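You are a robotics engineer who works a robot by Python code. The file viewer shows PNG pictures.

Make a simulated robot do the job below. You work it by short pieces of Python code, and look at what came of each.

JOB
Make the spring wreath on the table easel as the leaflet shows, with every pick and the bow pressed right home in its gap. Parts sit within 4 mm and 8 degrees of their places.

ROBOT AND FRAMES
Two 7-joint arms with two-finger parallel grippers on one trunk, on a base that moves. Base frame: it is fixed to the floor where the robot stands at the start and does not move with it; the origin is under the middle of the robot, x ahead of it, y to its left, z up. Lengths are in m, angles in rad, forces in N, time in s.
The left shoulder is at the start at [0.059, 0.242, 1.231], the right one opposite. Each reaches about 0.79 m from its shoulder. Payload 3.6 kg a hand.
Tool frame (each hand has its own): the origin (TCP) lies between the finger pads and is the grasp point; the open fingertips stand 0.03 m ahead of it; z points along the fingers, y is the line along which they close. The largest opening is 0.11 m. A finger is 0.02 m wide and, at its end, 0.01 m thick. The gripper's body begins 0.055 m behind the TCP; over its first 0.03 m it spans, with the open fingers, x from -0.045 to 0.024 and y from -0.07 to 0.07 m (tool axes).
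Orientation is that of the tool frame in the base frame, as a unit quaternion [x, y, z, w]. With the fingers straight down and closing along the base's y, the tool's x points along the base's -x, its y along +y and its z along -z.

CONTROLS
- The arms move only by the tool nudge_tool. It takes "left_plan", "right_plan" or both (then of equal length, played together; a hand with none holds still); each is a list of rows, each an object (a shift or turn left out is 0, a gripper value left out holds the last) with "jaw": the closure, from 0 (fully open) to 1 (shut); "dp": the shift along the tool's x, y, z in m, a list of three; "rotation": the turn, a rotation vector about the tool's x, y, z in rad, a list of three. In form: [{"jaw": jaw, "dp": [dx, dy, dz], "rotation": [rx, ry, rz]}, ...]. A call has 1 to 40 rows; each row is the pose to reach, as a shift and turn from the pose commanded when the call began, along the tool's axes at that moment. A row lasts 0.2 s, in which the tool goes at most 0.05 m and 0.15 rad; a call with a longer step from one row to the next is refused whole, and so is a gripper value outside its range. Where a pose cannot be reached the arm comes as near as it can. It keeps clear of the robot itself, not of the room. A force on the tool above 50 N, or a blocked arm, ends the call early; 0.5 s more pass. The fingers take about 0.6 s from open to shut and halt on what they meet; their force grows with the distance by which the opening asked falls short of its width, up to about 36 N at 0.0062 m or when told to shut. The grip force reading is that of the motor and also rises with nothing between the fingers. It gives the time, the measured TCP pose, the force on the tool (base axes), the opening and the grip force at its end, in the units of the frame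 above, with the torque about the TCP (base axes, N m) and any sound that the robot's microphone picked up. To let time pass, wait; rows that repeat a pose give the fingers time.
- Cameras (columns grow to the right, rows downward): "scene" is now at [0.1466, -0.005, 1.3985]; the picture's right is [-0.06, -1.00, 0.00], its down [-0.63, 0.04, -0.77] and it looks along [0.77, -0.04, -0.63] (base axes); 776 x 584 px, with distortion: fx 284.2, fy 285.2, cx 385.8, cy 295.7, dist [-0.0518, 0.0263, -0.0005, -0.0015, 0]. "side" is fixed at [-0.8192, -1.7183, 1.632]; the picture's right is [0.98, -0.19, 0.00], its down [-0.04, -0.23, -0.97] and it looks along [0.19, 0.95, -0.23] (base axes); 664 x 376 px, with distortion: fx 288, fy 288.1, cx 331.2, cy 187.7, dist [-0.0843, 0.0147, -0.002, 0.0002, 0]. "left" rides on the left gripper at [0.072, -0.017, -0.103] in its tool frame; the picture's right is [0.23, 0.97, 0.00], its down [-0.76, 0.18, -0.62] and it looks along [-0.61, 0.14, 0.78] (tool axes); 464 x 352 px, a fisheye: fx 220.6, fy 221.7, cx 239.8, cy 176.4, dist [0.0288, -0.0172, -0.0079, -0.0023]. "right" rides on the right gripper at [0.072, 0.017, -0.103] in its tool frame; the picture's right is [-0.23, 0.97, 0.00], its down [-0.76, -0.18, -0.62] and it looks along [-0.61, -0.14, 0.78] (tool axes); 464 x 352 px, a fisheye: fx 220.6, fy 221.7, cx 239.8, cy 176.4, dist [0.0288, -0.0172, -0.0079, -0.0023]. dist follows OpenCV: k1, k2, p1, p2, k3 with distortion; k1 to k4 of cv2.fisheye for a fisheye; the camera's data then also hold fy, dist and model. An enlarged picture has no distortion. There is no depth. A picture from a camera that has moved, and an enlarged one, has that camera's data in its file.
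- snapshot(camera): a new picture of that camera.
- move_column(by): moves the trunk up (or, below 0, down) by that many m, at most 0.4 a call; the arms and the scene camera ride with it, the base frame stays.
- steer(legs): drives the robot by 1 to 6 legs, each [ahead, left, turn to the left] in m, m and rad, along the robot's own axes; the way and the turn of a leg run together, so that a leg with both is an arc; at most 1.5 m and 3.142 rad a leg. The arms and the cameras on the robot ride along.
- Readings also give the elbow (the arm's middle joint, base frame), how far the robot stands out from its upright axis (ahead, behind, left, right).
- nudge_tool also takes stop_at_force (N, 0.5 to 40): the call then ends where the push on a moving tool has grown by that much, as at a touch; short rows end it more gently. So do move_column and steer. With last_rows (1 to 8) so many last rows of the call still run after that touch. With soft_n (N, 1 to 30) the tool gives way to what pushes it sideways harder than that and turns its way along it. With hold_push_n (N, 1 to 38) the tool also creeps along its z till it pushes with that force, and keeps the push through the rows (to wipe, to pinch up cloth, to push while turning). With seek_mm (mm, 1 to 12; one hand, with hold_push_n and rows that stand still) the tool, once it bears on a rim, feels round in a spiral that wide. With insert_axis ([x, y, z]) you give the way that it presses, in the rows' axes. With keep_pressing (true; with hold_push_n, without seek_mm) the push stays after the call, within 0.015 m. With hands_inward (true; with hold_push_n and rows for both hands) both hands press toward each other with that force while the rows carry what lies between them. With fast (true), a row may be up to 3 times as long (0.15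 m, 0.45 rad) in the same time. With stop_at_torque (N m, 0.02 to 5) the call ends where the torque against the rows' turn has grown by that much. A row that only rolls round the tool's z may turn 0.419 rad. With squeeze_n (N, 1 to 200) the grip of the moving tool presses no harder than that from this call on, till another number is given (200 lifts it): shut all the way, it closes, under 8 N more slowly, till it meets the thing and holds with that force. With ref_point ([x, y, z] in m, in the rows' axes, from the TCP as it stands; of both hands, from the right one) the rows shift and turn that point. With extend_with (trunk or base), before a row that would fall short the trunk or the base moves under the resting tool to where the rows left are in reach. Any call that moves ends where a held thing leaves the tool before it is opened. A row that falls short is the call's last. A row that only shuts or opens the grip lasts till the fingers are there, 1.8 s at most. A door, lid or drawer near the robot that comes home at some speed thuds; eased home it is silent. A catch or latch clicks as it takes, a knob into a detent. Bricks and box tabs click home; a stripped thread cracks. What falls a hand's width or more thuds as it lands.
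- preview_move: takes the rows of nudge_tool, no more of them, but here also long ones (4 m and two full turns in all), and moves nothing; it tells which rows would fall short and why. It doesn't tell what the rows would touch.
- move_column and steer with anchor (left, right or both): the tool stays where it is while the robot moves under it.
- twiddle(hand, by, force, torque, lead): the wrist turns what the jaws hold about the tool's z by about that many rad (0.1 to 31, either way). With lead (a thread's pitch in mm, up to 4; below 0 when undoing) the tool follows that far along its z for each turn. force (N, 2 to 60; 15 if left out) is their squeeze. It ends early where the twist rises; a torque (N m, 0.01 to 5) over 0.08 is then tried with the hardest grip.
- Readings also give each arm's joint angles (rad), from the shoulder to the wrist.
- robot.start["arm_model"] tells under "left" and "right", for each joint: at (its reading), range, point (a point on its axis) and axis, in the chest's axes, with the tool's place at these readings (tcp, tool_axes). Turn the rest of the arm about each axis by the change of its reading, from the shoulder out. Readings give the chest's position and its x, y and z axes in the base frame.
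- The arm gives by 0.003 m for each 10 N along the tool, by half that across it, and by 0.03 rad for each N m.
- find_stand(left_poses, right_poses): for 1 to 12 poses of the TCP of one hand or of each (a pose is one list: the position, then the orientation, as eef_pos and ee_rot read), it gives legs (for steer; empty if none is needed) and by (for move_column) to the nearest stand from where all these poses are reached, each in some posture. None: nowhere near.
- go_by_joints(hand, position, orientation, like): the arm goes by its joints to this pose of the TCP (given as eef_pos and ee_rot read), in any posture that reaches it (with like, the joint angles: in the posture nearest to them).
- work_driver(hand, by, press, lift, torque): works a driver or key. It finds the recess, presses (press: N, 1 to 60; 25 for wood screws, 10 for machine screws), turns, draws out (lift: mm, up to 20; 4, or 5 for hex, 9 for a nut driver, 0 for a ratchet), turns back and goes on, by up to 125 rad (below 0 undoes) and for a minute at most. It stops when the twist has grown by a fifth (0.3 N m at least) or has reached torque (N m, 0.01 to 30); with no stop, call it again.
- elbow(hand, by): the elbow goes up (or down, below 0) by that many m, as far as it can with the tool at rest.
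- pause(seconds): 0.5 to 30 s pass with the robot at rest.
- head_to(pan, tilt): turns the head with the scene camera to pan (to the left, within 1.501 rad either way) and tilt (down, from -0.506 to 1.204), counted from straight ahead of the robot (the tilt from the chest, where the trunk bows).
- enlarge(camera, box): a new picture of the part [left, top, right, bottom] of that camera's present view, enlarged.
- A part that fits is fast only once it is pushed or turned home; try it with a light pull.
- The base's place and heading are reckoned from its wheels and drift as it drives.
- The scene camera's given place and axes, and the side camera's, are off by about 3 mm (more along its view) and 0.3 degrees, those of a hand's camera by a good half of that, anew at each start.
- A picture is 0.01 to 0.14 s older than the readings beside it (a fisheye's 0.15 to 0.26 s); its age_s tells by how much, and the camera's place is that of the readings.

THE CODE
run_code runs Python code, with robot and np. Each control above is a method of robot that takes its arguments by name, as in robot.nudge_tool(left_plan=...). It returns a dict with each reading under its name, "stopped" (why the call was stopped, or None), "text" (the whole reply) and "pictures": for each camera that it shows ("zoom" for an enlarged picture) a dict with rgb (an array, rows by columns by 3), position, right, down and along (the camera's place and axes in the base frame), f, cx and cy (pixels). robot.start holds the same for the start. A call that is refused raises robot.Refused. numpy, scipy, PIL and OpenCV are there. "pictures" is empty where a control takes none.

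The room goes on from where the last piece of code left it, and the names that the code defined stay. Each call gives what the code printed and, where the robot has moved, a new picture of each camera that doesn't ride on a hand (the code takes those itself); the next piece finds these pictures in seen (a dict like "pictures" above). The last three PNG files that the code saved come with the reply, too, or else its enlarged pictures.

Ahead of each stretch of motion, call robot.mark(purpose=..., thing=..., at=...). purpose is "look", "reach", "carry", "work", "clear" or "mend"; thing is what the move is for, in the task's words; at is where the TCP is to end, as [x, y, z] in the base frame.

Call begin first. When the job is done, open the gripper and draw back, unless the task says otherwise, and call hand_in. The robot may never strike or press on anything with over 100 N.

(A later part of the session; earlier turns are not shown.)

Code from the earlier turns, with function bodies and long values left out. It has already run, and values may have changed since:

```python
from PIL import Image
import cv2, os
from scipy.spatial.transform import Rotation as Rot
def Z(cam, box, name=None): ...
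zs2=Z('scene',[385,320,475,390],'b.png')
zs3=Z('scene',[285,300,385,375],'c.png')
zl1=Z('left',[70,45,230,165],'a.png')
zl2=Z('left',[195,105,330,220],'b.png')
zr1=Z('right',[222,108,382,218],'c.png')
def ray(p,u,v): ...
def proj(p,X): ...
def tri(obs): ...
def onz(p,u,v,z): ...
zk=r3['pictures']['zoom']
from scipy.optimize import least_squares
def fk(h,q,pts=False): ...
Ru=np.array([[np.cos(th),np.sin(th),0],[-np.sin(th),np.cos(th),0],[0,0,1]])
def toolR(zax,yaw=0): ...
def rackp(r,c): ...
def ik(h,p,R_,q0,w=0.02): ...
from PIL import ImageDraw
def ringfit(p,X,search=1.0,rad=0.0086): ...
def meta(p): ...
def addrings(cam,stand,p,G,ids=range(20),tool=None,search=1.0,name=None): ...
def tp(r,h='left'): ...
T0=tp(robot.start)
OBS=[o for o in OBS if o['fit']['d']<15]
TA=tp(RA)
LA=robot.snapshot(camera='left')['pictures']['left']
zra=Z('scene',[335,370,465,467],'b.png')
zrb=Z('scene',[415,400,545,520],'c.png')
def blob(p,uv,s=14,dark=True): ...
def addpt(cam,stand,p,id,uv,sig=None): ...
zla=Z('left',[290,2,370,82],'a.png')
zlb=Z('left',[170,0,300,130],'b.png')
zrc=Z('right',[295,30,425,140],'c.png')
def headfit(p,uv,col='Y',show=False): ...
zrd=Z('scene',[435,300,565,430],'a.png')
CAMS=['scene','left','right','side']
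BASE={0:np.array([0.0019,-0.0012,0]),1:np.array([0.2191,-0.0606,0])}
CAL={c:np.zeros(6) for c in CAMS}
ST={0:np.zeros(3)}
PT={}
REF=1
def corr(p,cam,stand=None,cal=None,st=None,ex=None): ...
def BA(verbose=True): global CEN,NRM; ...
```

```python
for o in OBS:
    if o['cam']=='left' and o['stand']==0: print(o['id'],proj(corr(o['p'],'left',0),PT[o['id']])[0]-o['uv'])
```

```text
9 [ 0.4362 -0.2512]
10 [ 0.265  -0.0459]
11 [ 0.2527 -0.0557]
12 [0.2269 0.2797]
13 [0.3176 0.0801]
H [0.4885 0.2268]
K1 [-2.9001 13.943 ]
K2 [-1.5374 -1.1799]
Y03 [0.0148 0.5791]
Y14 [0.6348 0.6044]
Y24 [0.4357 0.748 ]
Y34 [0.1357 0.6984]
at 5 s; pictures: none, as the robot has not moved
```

```python
OBS=[o for o in OBS if not(o['cam']=='left' and o['stand']==0 and o['id']=='K1') and o['id']!='K2']
PT.pop('K2');BA()
th=np.arctan2(-NRM[1],-NRM[0]);Ru=np.array([[np.cos(th),np.sin(th),0],[-np.sin(th),np.cos(th),0],[0,0,1]]);eu,ev,ez=Ru
for k,v in PT.items():
    if isinstance(k,str): print(k,v,Ru@v)
ZR=PT['H'][2]
for p,st,lst in[(zra,1,{'01':(276,252),'02':(444,392),'03':(632,551),'12':(577,211),'11':(413,91),'22':(692,53)}),(zrb,1,{'04':(373,439),'13':(302,132),'14':(466,252),'03':(200,296)}),(zrd,1,{'30':(24,118),'31':(128,180),'21':(50,271),'32':(243,247),'22':(168,348)}),(zs2,0,{'02':(97,341),'03':(330,410),'04':(575,484)})]:
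    for k,uv in lst.items():
        X=onz(corr(p,'scene',st),*uv,ZR);print(k,Ru@X, (Ru@(X-PT['H'])-[0.075*int(k[0]),-0.068*int(k[1]),0])*1000)
def rackp(r,c): return PT['H']+eu*0.075*r-ev*0.068*c
def ticks(p,bases,axis=ez,hs=np.arange(0,0.111,0.01),k=2,name='a.png',w=0.01):
    im=Image.fromarray(p['rgb']).resize((p['rgb'].shape[1]*k,p['rgb'].shape[0]*k),Image.LANCZOS);dr=ImageDraw.Draw(im)
    for b in bases:
        s=np.cross(axis,b-p['position']);s/=np.linalg.norm(s)
        for j,h in enumerate(hs):
            a=(proj(p,np.array([b+axis*h-s*w,b+axis*h,b+axis*h+s*w]))+.5)*k-.5
            dr.line([tuple(a[0]),tuple(a[2])],fill='red');dr.ellipse([a[1][0]-1.5,a[1][1]-1.5,a[1][0]+1.5,a[1][1]+1.5],fill='cyan');dr.text(tuple(a[2]),str(int(round(h*1000))),fill='white')
    if name: im.save(name)
    return im
zsr=Z('side',[468,210,503,240])
ticks(corr(zsr,'side'),[rackp(0,4),rackp(0,2),rackp(1,3),rackp(0,1),rackp(2,4)],name='a.png')
ticks(corr(zs2,'scene',0),[rackp(0,4),rackp(0,3),rackp(0,2)],name='b.png')
ticks(corr(zrd,'scene',1),[rackp(3,0),rackp(3,2),rackp(3,1),rackp(1,3),rackp(1,2),rackp(3,3),rackp(3,4)],name='c.png');
```

```text
scene [ 2.8201  0.083   3.2245 -2.0732 -0.5985 -3.6216] sd [0.8 1.  1.2 1.3 1.5 1.3]
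left [-1.4481 -0.5649  0.7519  2.9752  0.7357  0.949 ] sd [0.8 0.9 1.4 1.3 1.4 1.4]
right [ 0.1441  0.5237 -2.3295 -1.6481  1.0377 -2.4424] sd [1.  1.  1.4 1.8 1.8 1.8]
side [-9.9783  0.7745 -0.098  -1.206   5.0595  3.2435] sd [4.6 4.1 6.7 1.5 1.7 1.8]
{0: array([ 0.0017,  0.002 , -0.0092])}
('scene', 0, (np.float64(0.1466), np.float64(-0.005), np.float64(1.3985))) 24 0.36 0.9
('side', 0, (np.float64(-0.8192), np.float64(-1.7183), np.float64(1.632))) 11 0.33 0.8
('left', 0, (np.float64(0.3737), np.float64(0.0948), np.float64(1.3691))) 10 0.44 0.8
('scene', 1, (np.float64(0.3569), np.float64(-0.067), np.float64(1.3931))) 40 0.33 1.0
('left', 1, (np.float64(0.6015), np.float64(-0.1321), np.float64(1.3687))) 38 0.22 0.7
('right', 1, (np.float64(0.3747), np.float64(-0.2952), np.float64(1.4094))) 6 0.53 1.0
('right', 0, (np.float64(0.2344), np.float64(-0.1469), np.float64(1.4078))) 4 0.33 0.5
n [-0.3719  0.1638  0.9137] 23.974909652181058 -23.774787261801688 pt sd [2.9476 2.0595 2.1672]
H [0.6208 0.0676 0.8521] [0.5409 0.3121 0.8521]
K1 [0.6096 0.0961 0.8517] [0.5191 0.3337 0.8517]
Y03 [ 0.5416 -0.1225  0.9217] [0.545  0.1063 0.9217]
Y14 [ 0.5831 -0.2154  0.9215] [0.6204 0.0379 0.9215]
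Y21 [ 0.7337 -0.0592  0.9228] [0.6953 0.2416 0.9228]
Y23 [ 0.6791 -0.1835  0.922 ] [0.6954 0.1058 0.922 ]
Y24 [ 0.6513 -0.2451  0.9224] [0.6948 0.0383 0.9224]
Y31 [ 0.8011 -0.0894  0.9237] [0.7691 0.2412 0.9237]
Y33 [ 0.745  -0.2125  0.9257] [0.7675 0.1059 0.9257]
Y34 [ 0.7187 -0.2749  0.9235] [0.7685 0.0382 0.9235]
01 [0.5401 0.2433 0.8521] [-0.8115 -0.8185  0.    ]
02 [0.5398 0.1749 0.8521] [-1.0639 -1.2936 -0.    ]
03 [0.5391 0.1068 0.8521] [-1.8369 -1.3279  0.    ]
12 [0.6152 0.1748 0.8521] [-0.677  -1.3517  0.    ]
11 [0.6152 0.2435 0.8521] [-0.6537 -0.6697  0.    ]
22 [0.6917 0.175  0.8521] [ 0.7983 -1.1055  0.    ]
04 [0.5395 0.0387 0.8521] [-1.3834 -1.4928  0.    ]
13 [0.6156 0.1066 0.8521] [-0.2779 -1.5155  0.    ]
14 [0.6156 0.0385 0.8521] [-0.3265 -1.6933  0.    ]
03 [0.5394 0.107  0.8521] [-1.4465 -1.1184  0.    ]
30 [0.766  0.3112 0.8521] [ 0.1377 -0.9432  0.    ]
31 [0.7659 0.243  0.8521] [-0.027  -1.1858  0.    ]
21 [0.6909 0.2431 0.8521] [-0.0216 -1.063   0.    ]
32 [0.7666 0.1748 0.8521] [ 0.6724 -1.3665  0.    ]
22 [0.691  0.1751 0.8521] [ 0.1103 -1.0249  0.    ]
02 [0.5408 0.1753 0.8521] [-0.0965 -0.803   0.    ]
03 [0.5408 0.1071 0.8521] [-0.0608 -1.0795  0.    ]
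04 [0.5404 0.039  0.8521] [-0.4799 -1.1     0.    ]
at 5 s; pictures: a.png, b.png, c.png
```

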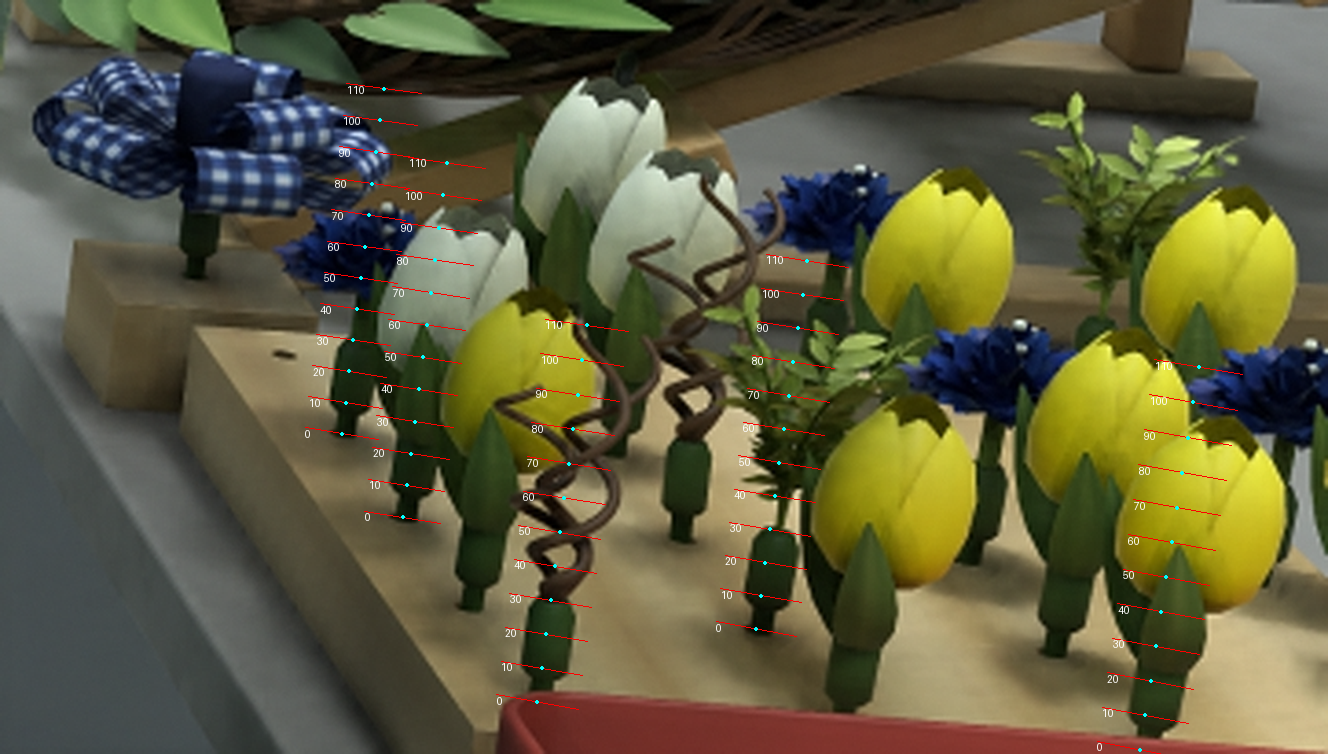

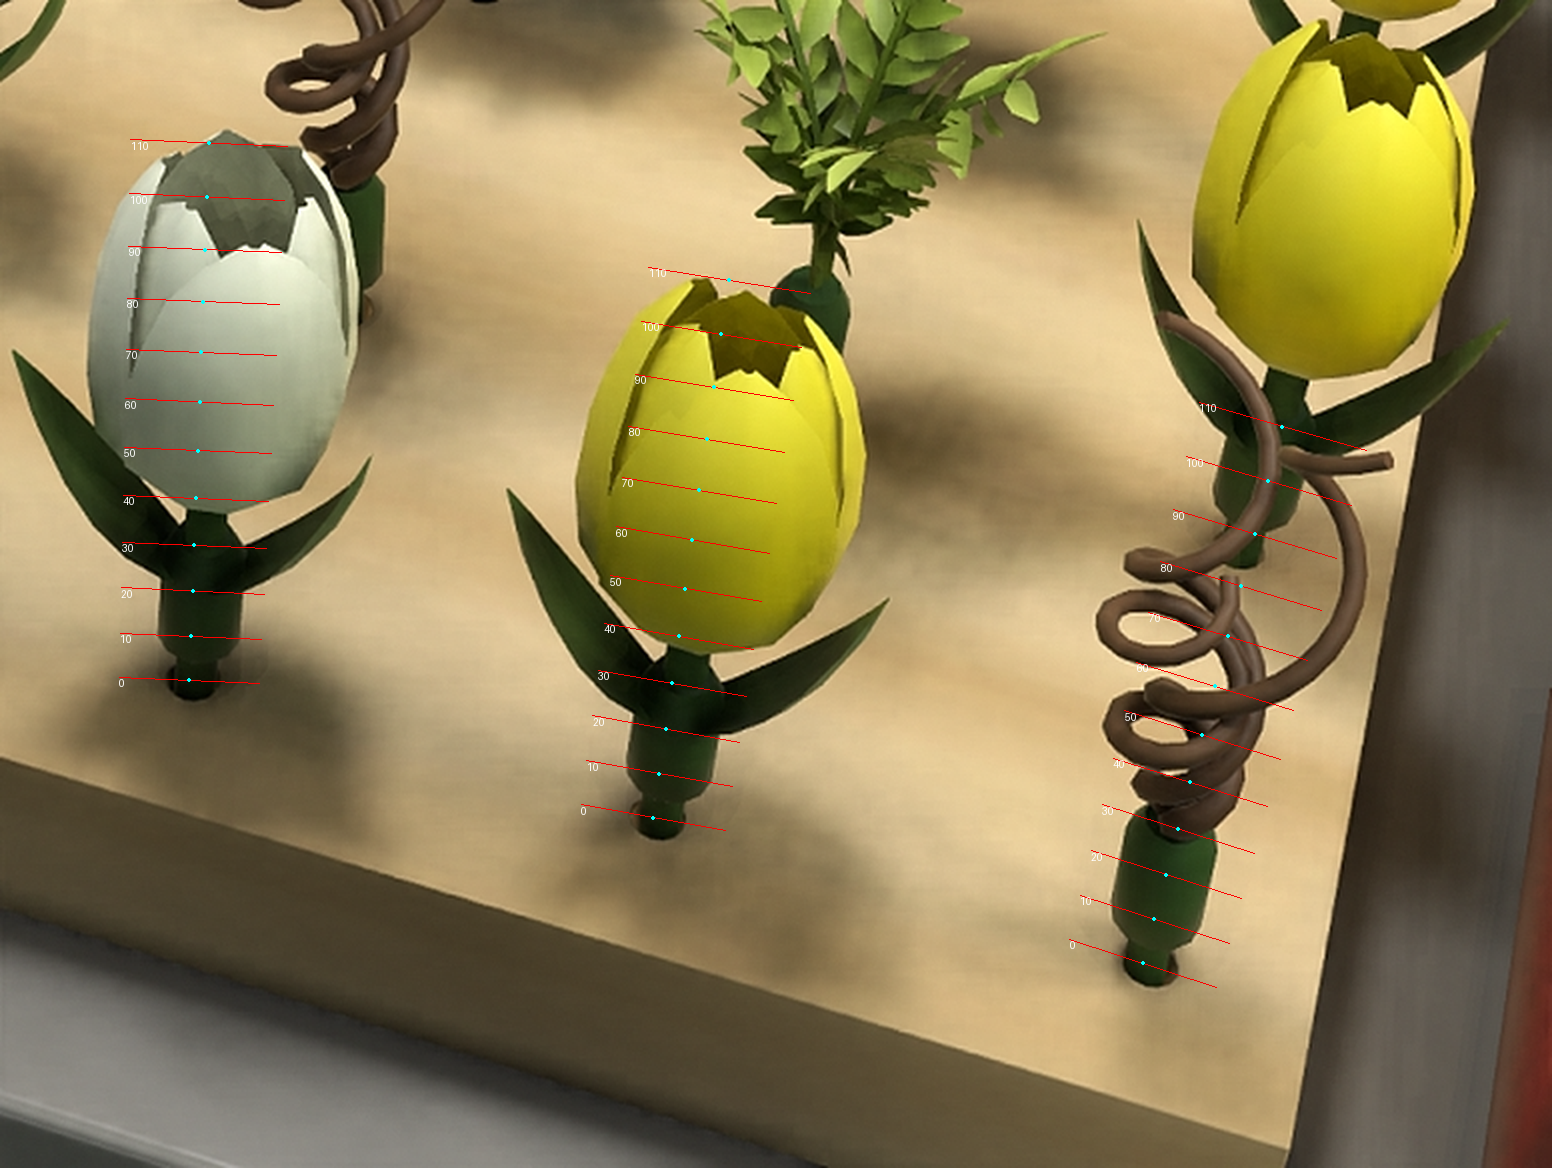

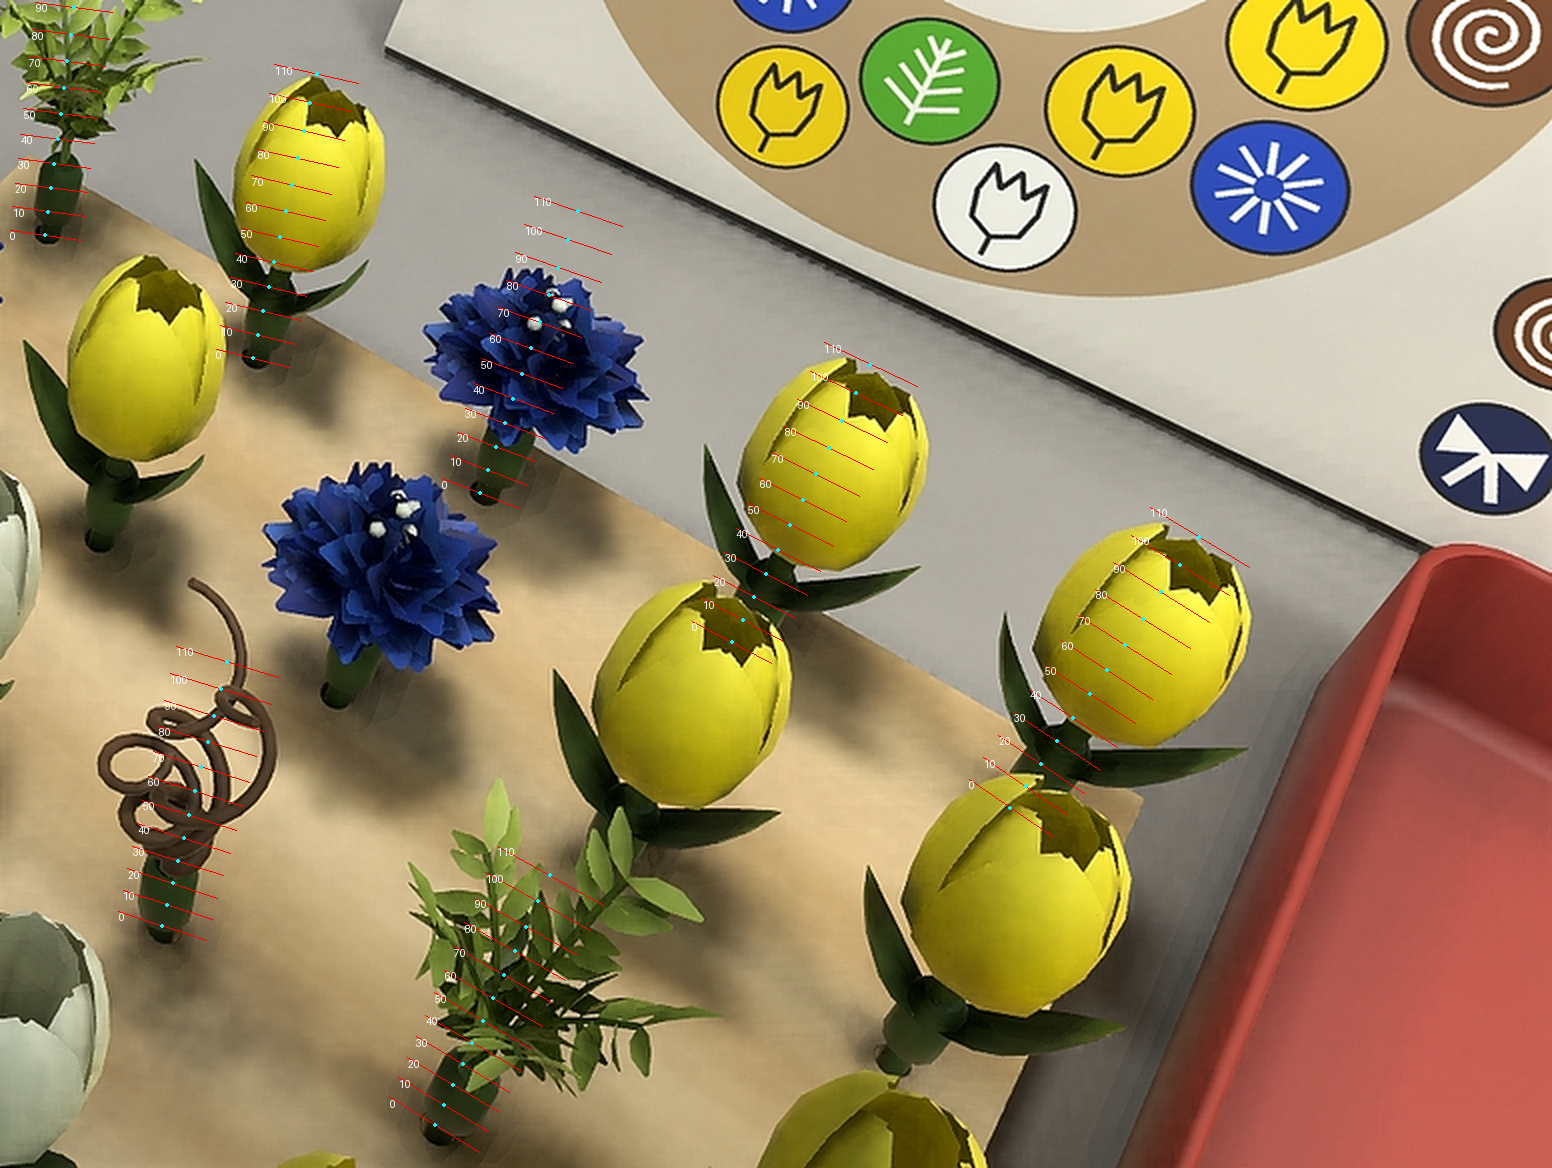

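```python
CAMT=np.array([0.072,-0.017,-0.103])
def toolpose_from_cam(p):
    M=np.stack([p['right'],p['down'],p['along']],1);R_=M@MC.T
    return p['position']-R_@PC,R_
pl=robot.start['pictures']['left'];M0=np.stack([pl['right'],pl['down'],pl['along']],1)
print(T0[1].T@M0,T0[1].T@(pl['position']-T0[0]))
M1=np.stack([LA['right'],LA['down'],LA['along']],1);print(TA[1].T@M1,TA[1].T@(LA['position']-TA[0]))
def boxover(p,T,w,name,k=2):
    im=Image.fromarray(p['rgb']).resize((p['rgb'].shape[1]*k,p['rgb'].shape[0]*k),Image.LANCZOS);dr=ImageDraw.Draw(im)
    for s in(-1,1):
        for z in(0.03,0.0,-0.03):
            pts=np.array([[x,s*(w/2+t),z] for x,t in[(-.01,0),(.01,0),(.01,.01),(-.01,.01),(-.01,0)]])
            a=(proj(p,T[0]+pts@T[1].T)+.5)*k-.5;dr.line([tuple(x) for x in a],fill='red' if z==0.03 else 'yellow')
    if name: im.save(name)
    return im
f1=Z('left',[110,100,190,180]);f2=Z('left',[290,130,370,210])
a=boxover(corr(f1,'left'),TA,0.11,None);b=boxover(corr(f2,'left'),TA,0.11,None)
Image.fromarray(np.hstack([np.array(a),np.array(b)])).save('a.png')
f3=Z('scene',[460,110,670,265]);boxover(corr(f3,'scene'),TA,0.11,'b.png');
```

```text
[[ 0.2279 -0.7613 -0.607 ]
 [ 0.9737  0.1776  0.1428]
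 [-0.0009 -0.6236  0.7817]] [ 0.0722 -0.016  -0.1059]
[[ 0.229  -0.759  -0.6094]
 [ 0.9735  0.1788  0.1431]
 [ 0.0004 -0.6261  0.7799]] [ 0.0728 -0.0147 -0.1036]
at 5 s; pictures: a.png, b.png
```

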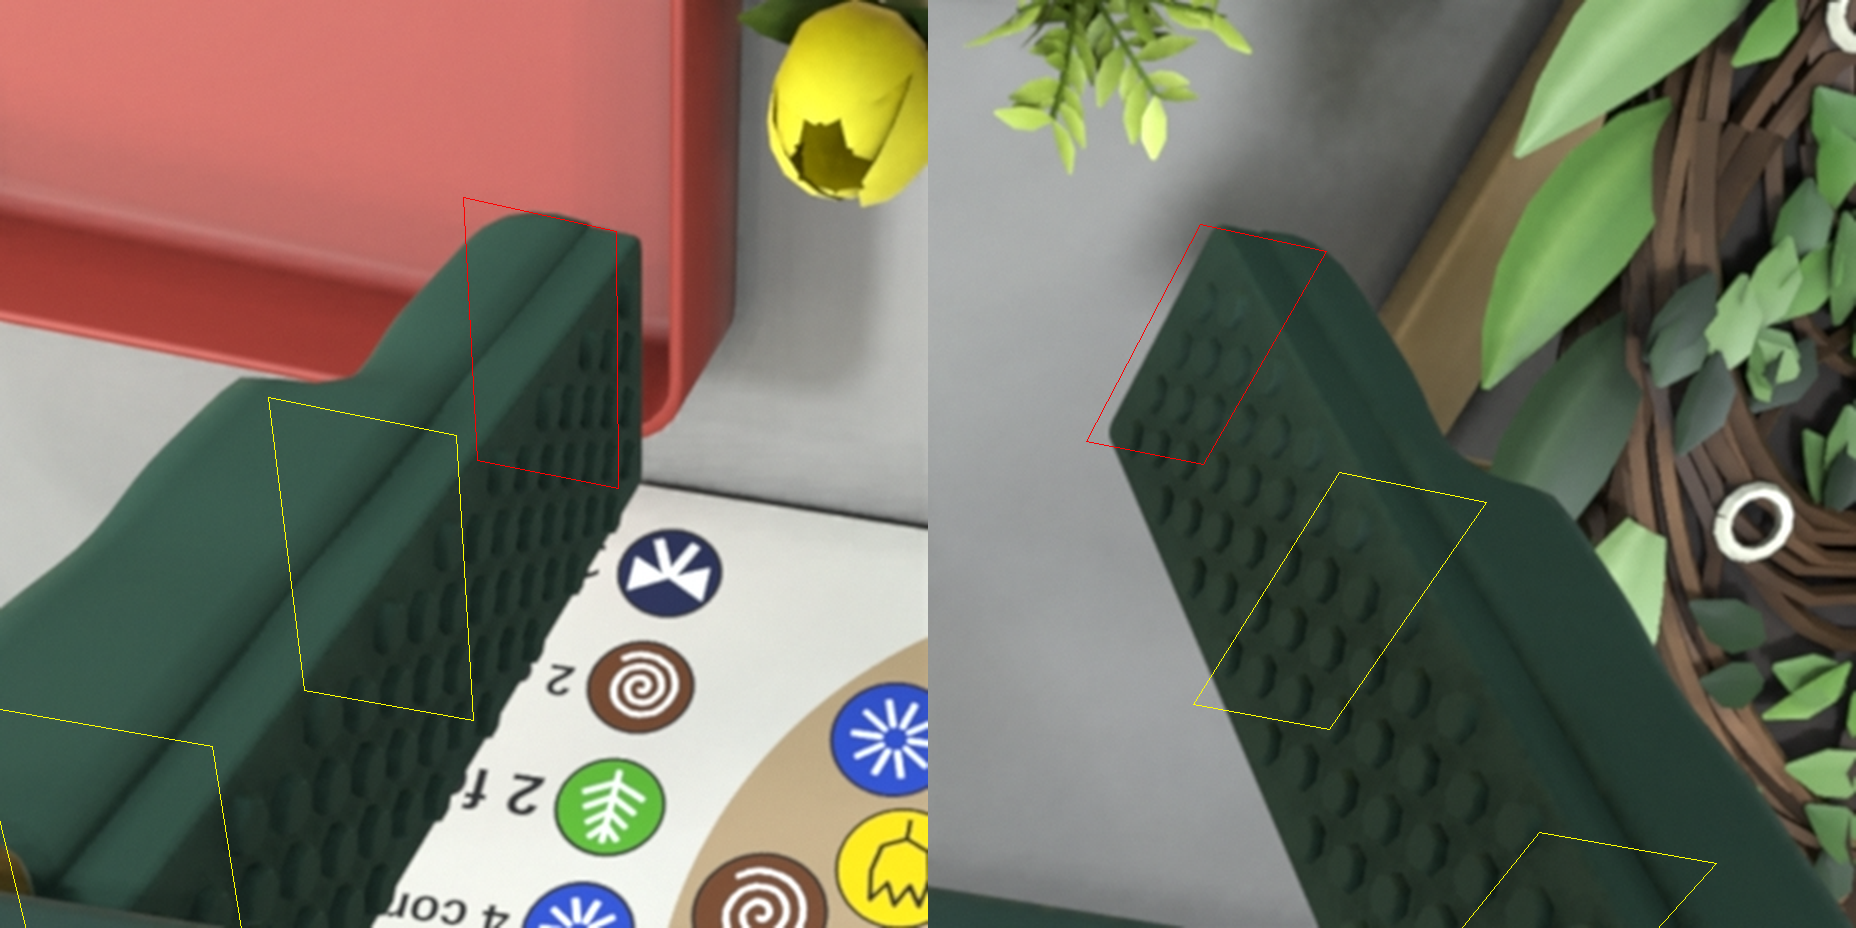

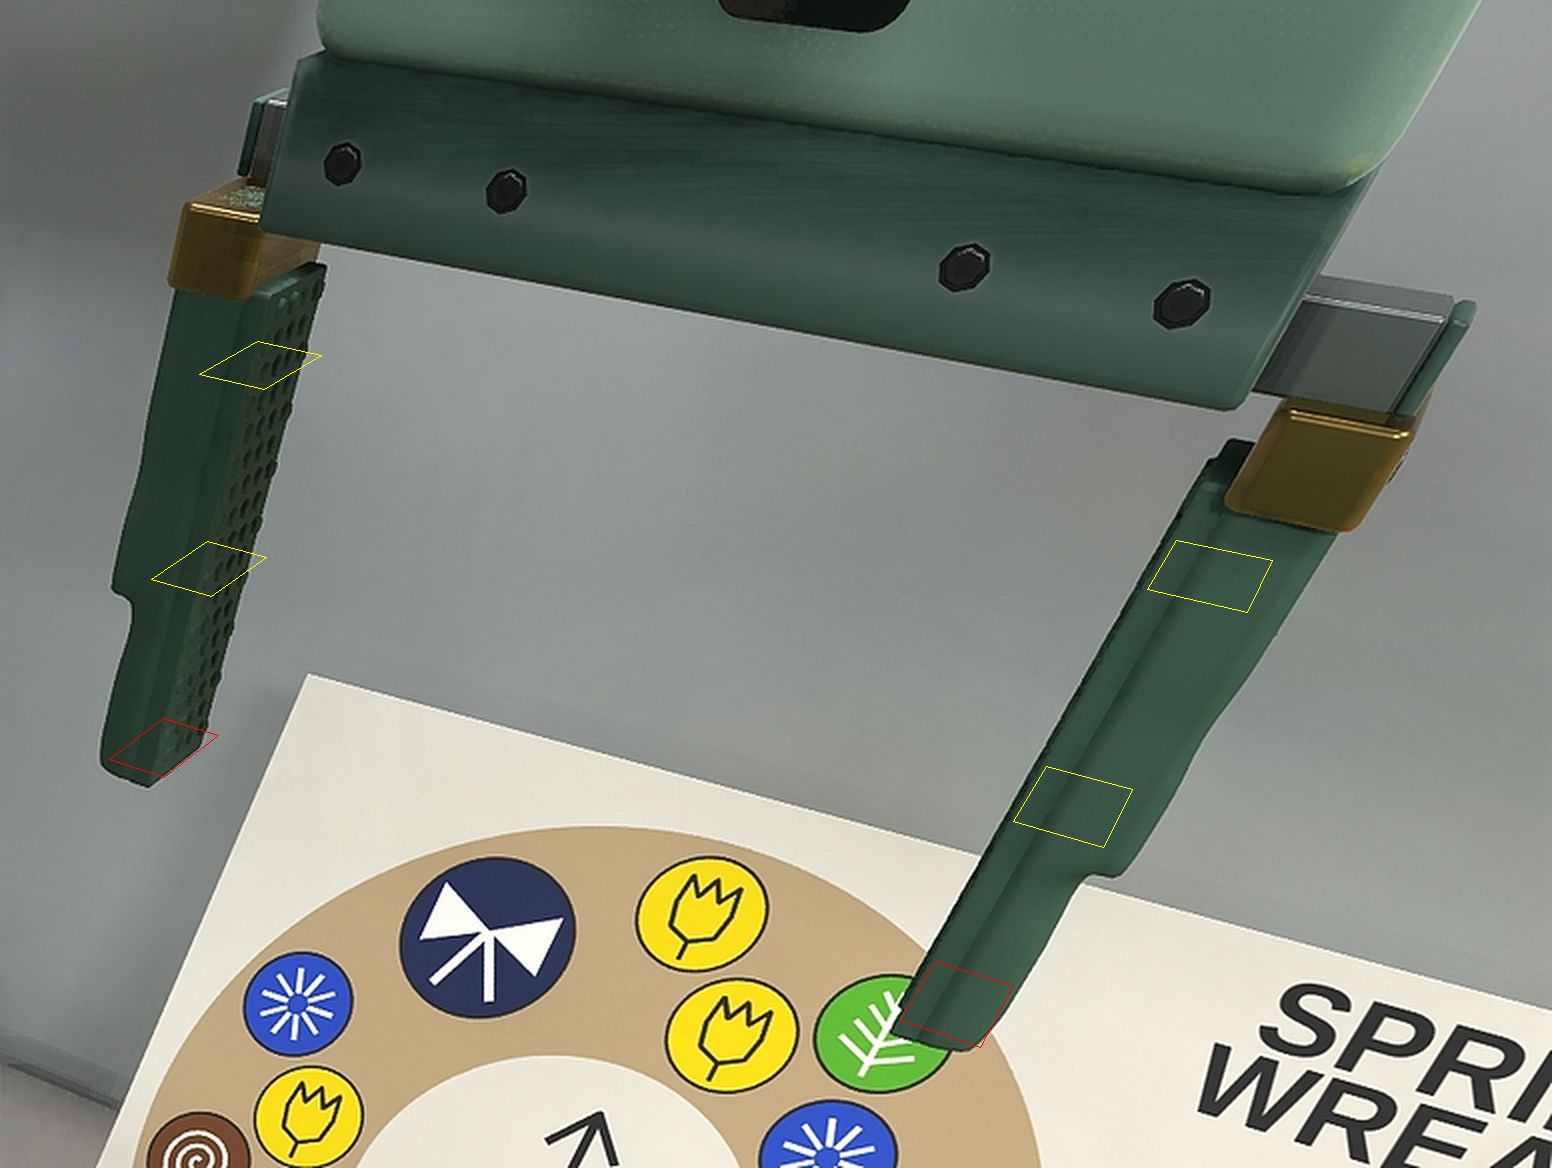

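```python
from scipy.spatial.transform import Slerp
az=np.radians(13.22);el=np.radians(38.65)
_al=np.array([-np.sin(el)*np.cos(az),np.sin(el)*np.sin(az),np.cos(el)]);_rt=np.array([np.sin(az),np.cos(az),0])
MC=np.stack([_rt,np.cross(_al,_rt),_al],1);PC=np.array([0.072,-0.0169,-0.103])
def toolpose(p):
    M=np.stack([p['right'],p['down'],p['along']],1);U_,_,V_=np.linalg.svd(M);R_=U_@V_@MC.T
    return p['position']-R_@PC,R_
def now():
    p=robot.snapshot(camera='left')['pictures']['left'];return toolpose(p),p
def toolR(zax,yaw=0):
    z=np.array(zax,float);z/=np.linalg.norm(z);y=ev-z*(ev@z);y/=np.linalg.norm(y);x=np.cross(y,z)
    return np.stack([x,y,z],1)@Rot.from_rotvec([0,0,yaw]).as_matrix()
def unit(a): return np.array(a,float)/np.linalg.norm(a)
def dense(wps,rad):
    # polyline with rounded corners; returns points and the waypoint parameter of each
    Pn=[np.array(w,float) for w in wps];out=[Pn[0]];par=[0.];n_=len(Pn)
    Ls=[np.linalg.norm(Pn[i+1]-Pn[i])+1e-9 for i in range(n_-1)];last=Pn[0];lp=0.
    def line(a,b,pa,pb):
        m=max(2,int(np.linalg.norm(b-a)/0.001))
        for t in np.linspace(0,1,m+1)[1:]: out.append(a+(b-a)*t);par.append(pa+(pb-pa)*t)
    for i in range(1,n_-1):
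        ri,ro=rad[i-1] if np.ndim(rad[i-1]) else (rad[i-1],rad[i-1])
        ri=min(ri,Ls[i-1]*(0.95 if i==1 else 0.5));ro=min(ro,Ls[i]*(0.95 if i==n_-2 else 0.5))
        a=Pn[i]+(Pn[i-1]-Pn[i])*ri/Ls[i-1];b=Pn[i]+(Pn[i+1]-Pn[i])*ro/Ls[i];pa=i-ri/Ls[i-1];pb=i+ro/Ls[i]
        line(last,a,lp,pa)
        for t in np.linspace(0,1,80)[1:]: out.append((1-t)**2*a+2*t*(1-t)*Pn[i]+t*t*b);par.append((1-t)**2*pa+2*t*(1-t)*i+t*t*pb)
        last=b;lp=pb
    line(last,Pn[-1],lp,n_-1)
    return np.array(out),np.array(par)
def timed(Pd,par,vmax=0.042,acc=0.014,caps=()):
    s=np.r_[0,np.cumsum(np.linalg.norm(np.diff(Pd,axis=0),axis=1)+1e-9)];v=np.full(len(s),vmax)
    for s0,s1,vv in caps:
        a=s0 if s0>=0 else s[-1]+s0;b=s1 if s1>0 else s[-1]+s1;v[(s>=a)&(s<=b)]=np.minimum(v[(s>=a)&(s<=b)],vv)
    v[0]=v[-1]=0.001
    for i in range(1,len(s)): v[i]=min(v[i],np.sqrt(v[i-1]**2+2*acc*(s[i]-s[i-1])))
    for i in range(len(s)-2,-1,-1): v[i]=min(v[i],np.sqrt(v[i+1]**2+2*acc*0.7*(s[i+1]-s[i])))
    t=np.r_[0,np.cumsum(np.diff(s)/((v[1:]+v[:-1])/2))];N=int(np.ceil(t[-1]));tt=np.linspace(0,t[-1],N+1)[1:]
    return np.stack([np.interp(tt,t,Pd[:,k]) for k in range(3)],1),np.interp(tt,t,s),s[-1]
def smooth(x): x=np.clip(x,0,1);return x*x*(3-2*x)
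def path(wps,R0,R1,rad,rot=(0,0),off=np.zeros(3),**kw):
    # wps: way of the tool point 'off'; the turn is spread between rot[0] after the start and rot[1] before the end
    Pd,par=dense(wps,rad);Pp,s,L=timed(Pd,par,**kw);rv=Rot.from_matrix(R0.T@R1).as_rotvec();out=[]
    for p_,si in zip(Pp,s):
        R_=R0@Rot.from_rotvec(rv*smooth((si-rot[0])/max(1e-6,L-rot[0]-rot[1]))).as_matrix();out.append((p_-R_@off,R_))
    return out
def rows(poses,jaws=None,frm=None):
    p0,R0=CMD if frm is None else frm;out=[]
    for i,(p_,R_) in enumerate(poses):
        d=dict(dp=[float(x) for x in R0.T@(p_-p0)],rotation=[float(x) for x in Rot.from_matrix(R0.T@R_).as_rotvec()])
        if jaws is not None and jaws[i] is not None: d['jaw']=float(jaws[i])
        out.append(d)
    return out
def J(w): return 1-w/0.11
LOG=[]
def go(poses,jaws=None,**kw):
    global CMD,LAST,ACT,LP
    r=robot.nudge_tool(left_plan=rows(poses,jaws),**kw);LAST=r
    ACT,LP=now();CMD=poses[-1]
    e=ACT[0]-CMD[0];er=Rot.from_matrix(ACT[1]@CMD[1].T).as_rotvec()
    extra=[l for l in r['text'].split('\n') if not l.startswith(('t:','left_','right_','trunk','robot x','stands','chest','head pan'))]
    print('t',r['t'],'rows',len(poses),'stopped',r['stopped'],'err',np.round(Ru@e*1000,1),np.round(Ru@er*1000,1),'F',r['left_ft_force'],'w',r['left_gripper_width'],r['left_grip_force'],'q',r['left_joint angles'],extra)
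    LOG.append((CMD,ACT,tp(r)));return r
ACT,LP=now();CMD=ACT;print(ACT[0],Rot.from_matrix(ACT[1]).as_quat())
def base_of(r,c): return rackp(r,c)+eu*0.0003-ev*0.0009
b=base_of(3,3);ax=unit(eu*0.0038-ev*0.001+ez*0.07);Rg=toolR(-ax)
hov=b+ax*0.155
p1=path([CMD[0],hov+ax*0.05,hov],CMD[1],Rg,[0.05],rot=(0,0.02))
print(len(p1));print(robot.preview_move(left_plan=rows(p1))['text'])
Rw=toolR(-NRM)
test=[(hov,Rg),(b+ax*0.085,Rg),(b+ax*0.24,Rg),(PT[5]+NRM*0.24,Rw),(PT[2]+NRM*0.24,Rw),(PT[2]+NRM*0.078,Rw),(PT[3]+NRM*0.24,Rw),(PT[3]+NRM*0.05,Rw),(PT[9]+NRM*0.24,Rw),(PT[9]+NRM*0.06,Rw),(PT[14]+NRM*0.2,Rw),(PT[13]+NRM*0.08,Rw)]
print(robot.preview_move(left_plan=rows(test))['text'])
test=[(hov,Rg),(base_of(3,4)+ez*0.085,Rg),(base_of(3,4)+ez*0.24,Rg),(base_of(0,4)+ez*0.24,Rg),(base_of(0,4)+ez*0.05,Rg),(base_of(1,0)+ez*0.24,Rg),(base_of(1,0)+ez*0.08,Rg),(base_of(3,0)+ez*0.05,Rg)]
print(robot.preview_move(left_plan=rows(test))['text'])
```

```text
[ 0.674  -0.1464  1.2657] [ 0.2107  0.9775 -0.0002 -0.0001]
11
every row is in reach
every row is in reach
every row is in reach
at 5 s; pictures: scene, side
```

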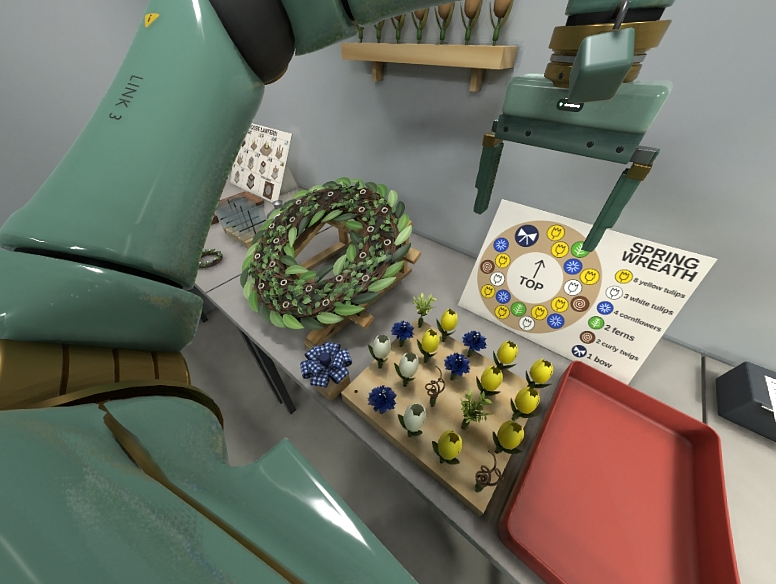

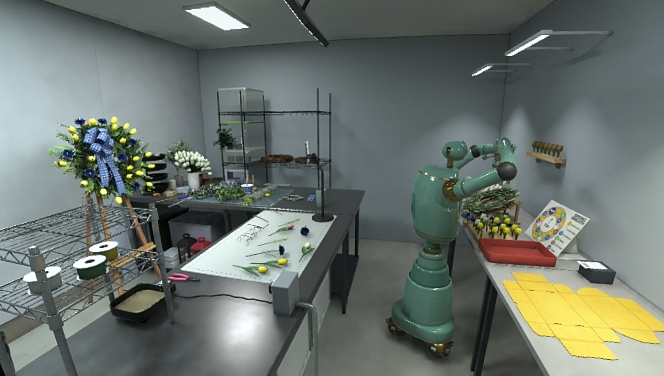

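```python
robot.mark(purpose='reach',thing='yellow tulip',at=[float(x) for x in b+ax*0.085])
N=len(p1);go(p1,[J(0.11+(0.054-0.11)*smooth((i+1)/(N-3))) for i in range(N)])
def zoomat(cam,X,half,name=None,full=None):
    p=full or robot.snapshot(camera=cam)['pictures'][cam];uv=proj(corr(p,cam),X)[0];h,w=p['rgb'].shape[:2]
    hx,hy=(half,half) if np.ndim(half)==0 else half
    u=int(np.clip(uv[0],hx,w-hx));v=int(np.clip(uv[1],hy,h-hy))
    return Z(cam,[u-hx,v-hy,u+hx,v+hy],name)
z1=zoomat('left',b+ax*0.06,75,full=LP)
ticks(corr(z1,'left'),[b],axis=ax,name='a.png')
z2=Z('left',[100,0,400,200],'b.png')
```

```text
t 8.4 rows 11 stopped None err [-0.4 -0.  -0.2] [-2.3  1.  -4.8] F [0.5, 0.0, 0.4] w 0.0538 0.1 q [1.735, 0.258, -1.785, 1.234, 2.258, -1.73, 1.492] ["left joints allow a turn about the tool's z of: [5.061, -1.92]"]
at 8 s; pictures: scene, side, a.png, b.png
```

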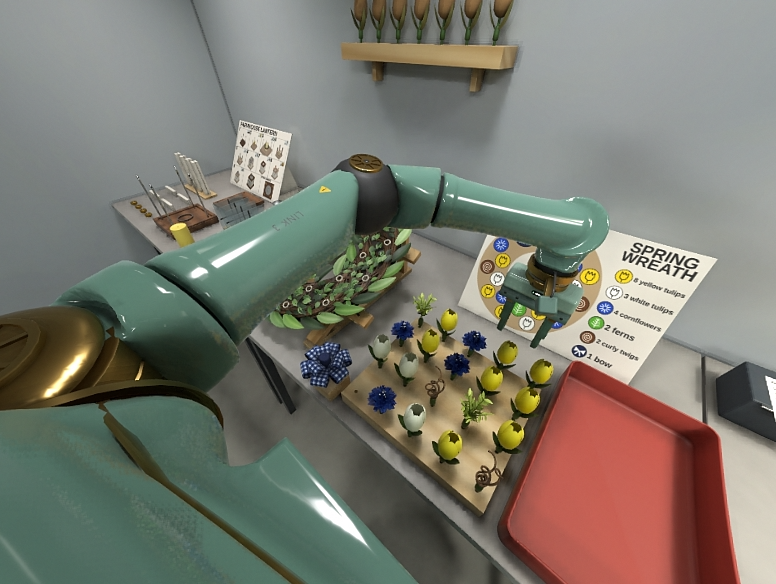

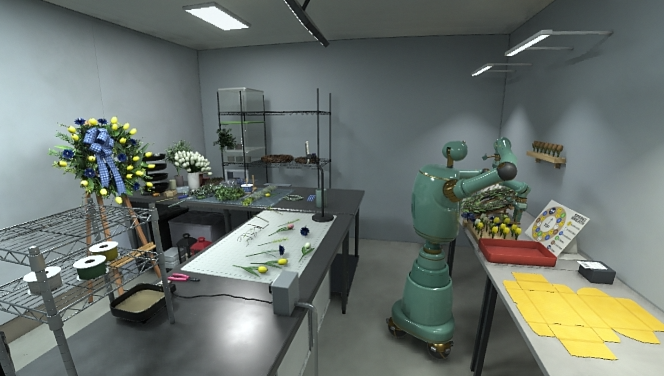

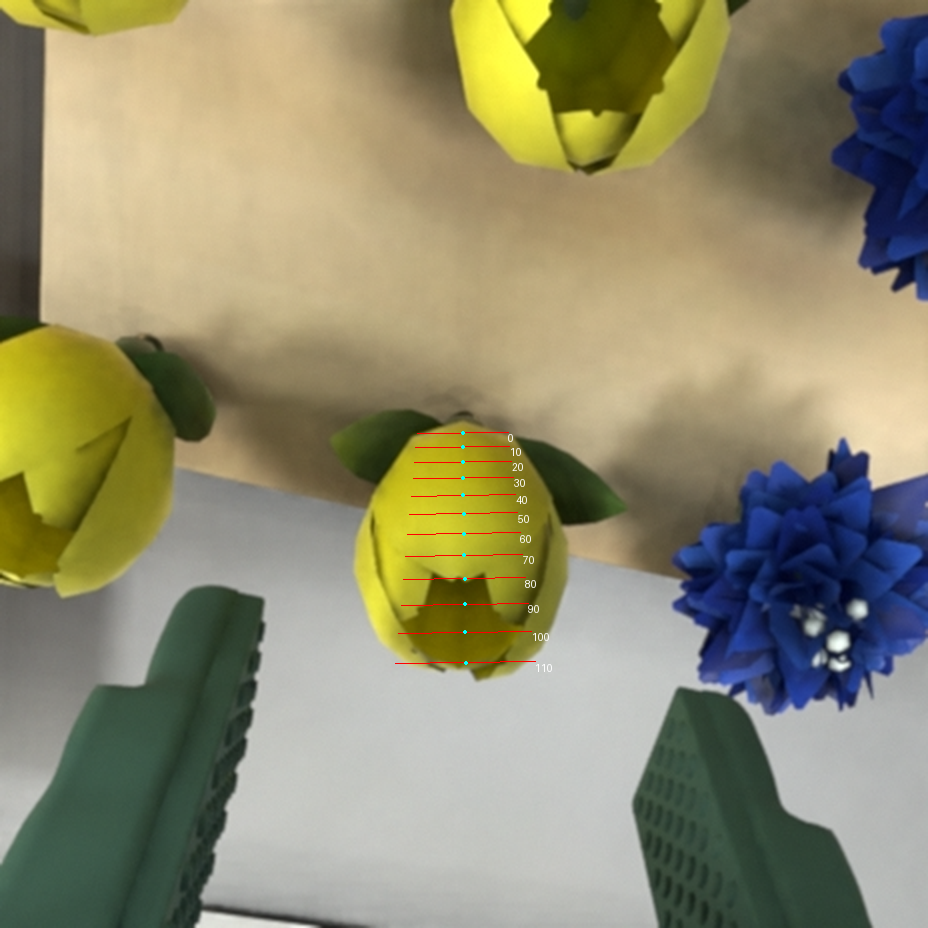

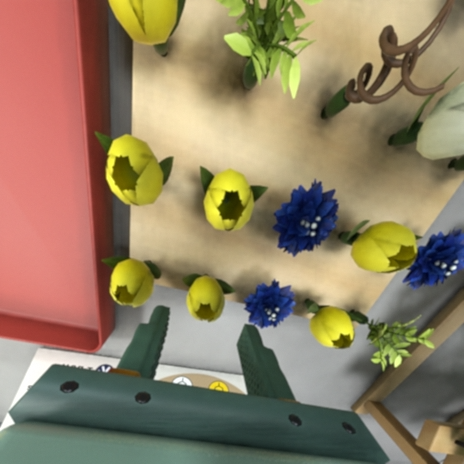

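```python
c_,rr=headfit(z1,(231,275));addpt('left',1,z1,'Y33',c_,rr*0.04)
o,d=ray(corr(z1,'left'),*c_);X=o+d*((b+ax*0.07-o)@ax)/(d@ax);print('head offset in tool',ACT[1].T@(X-ACT[0])*1000,LAST['left_elbow'])
g=b+ax*0.086
p2=path([CMD[0],g],CMD[1],Rg,[],vmax=0.02)
r=go(p2,stop_at_force=4)
if r['stopped'] is None:
    r=go([CMD],[1.0],squeeze_n=20)
z1=zoomat('left',b+ax*0.05,75,full=LP,name='a.png')
z2=zoomat('scene',b+ax*0.06,(65,49),name='b.png')
```

```text
head offset in tool [ 0.5293 -0.5915 84.7661] [0.6799, 0.0528, 1.2439]
t 11.7 rows 6 stopped None err [-1.4 -1.2  0.8] [-4.4  3.6 -1.9] F [-0.1, -0.6, -0.5] w 0.0538 0.0 q [1.604, 0.244, -1.803, 1.201, 2.114, -1.614, 1.442] ["left joints allow a turn about the tool's z of: [4.538, -1.92]"]
t 12.3 rows 1 stopped None err [-1.9 -1.4  0.8] [-4.5  4.7 -2.4] F [0.0, 0.1, 0.8] w 0.048 14.5 q [1.604, 0.244, -1.803, 1.203, 2.115, -1.614, 1.442] ["left joints allow a turn about the tool's z of: [4.538, -1.92]"]
at 12 s; pictures: scene, side, a.png, b.png
```

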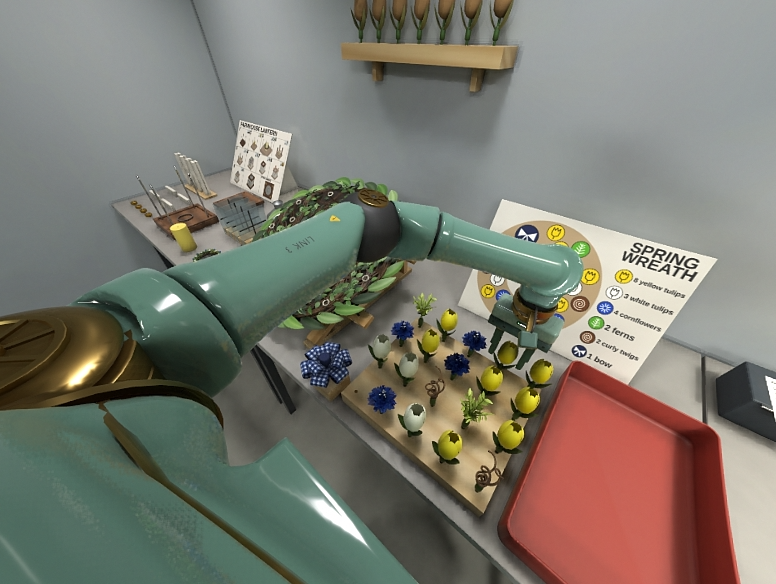

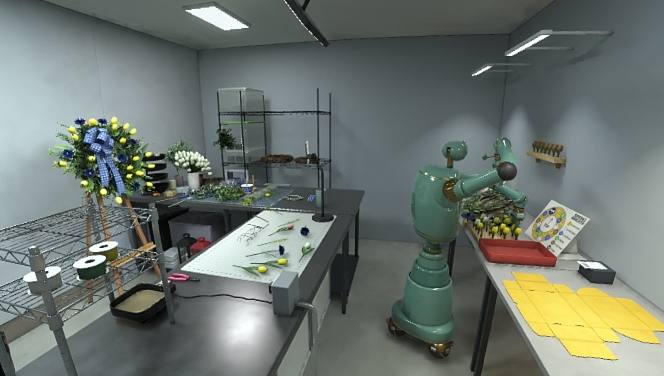

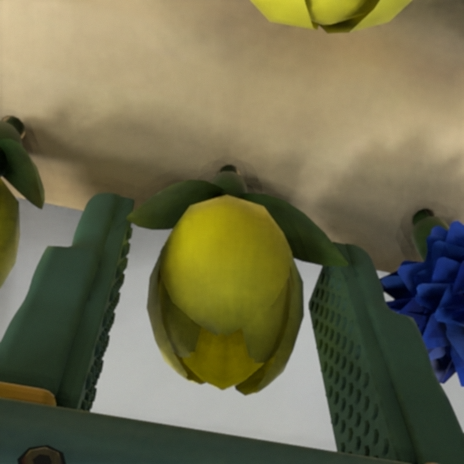

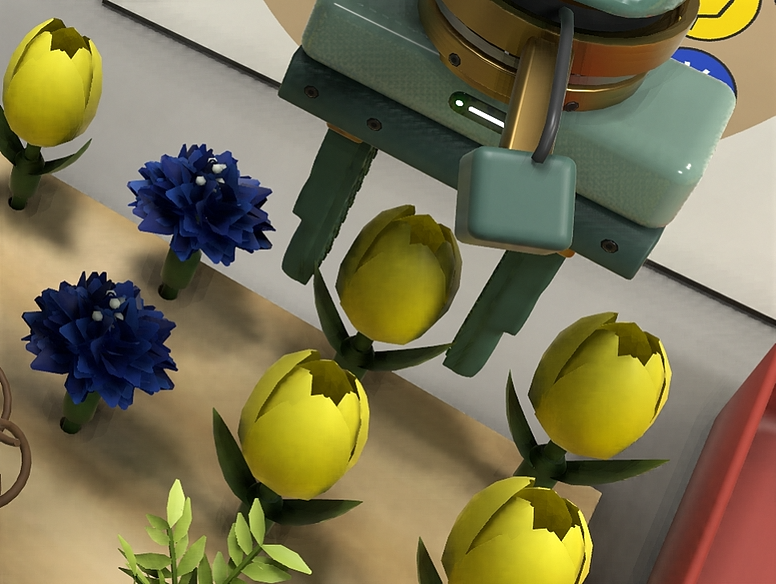

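```python
s=robot.snapshot(camera='left');print(s['text'])
ACT,LP=now()
z1=zoomat('left',b+ax*0.05,75,full=LP,name='a.png')
z2=zoomat('scene',b+ax*0.06,(65,49),name='b.png')
```

```text
taken
at 12 s; pictures: a.png, b.png
```

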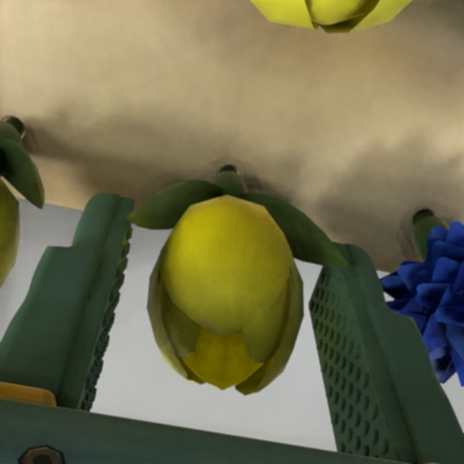

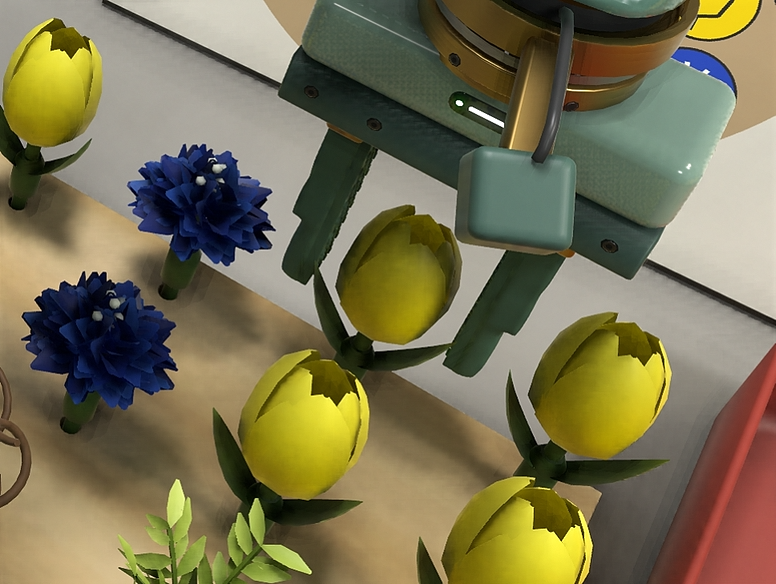

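```python
r=robot.pause(seconds=0.6);print(r['t'],r['left_gripper_width'],r['left_grip_force'],r['left_ft_force'],r['left_torque'])
ACT,LP=now();print(Ru@(ACT[0]-CMD[0])*1000)
z1=zoomat('left',b+ax*0.05,75,full=LP,name='a.png')
z2=zoomat('scene',b+ax*0.06,(65,49),name='b.png')
```

```text
12.9 0.0477 17.8 [0.5, -0.4, 1.3] [0.05, -0.01, 0.01]
[-1.0504 -0.4754  0.1474]
at 13 s; pictures: scene, side, a.png, b.png
```

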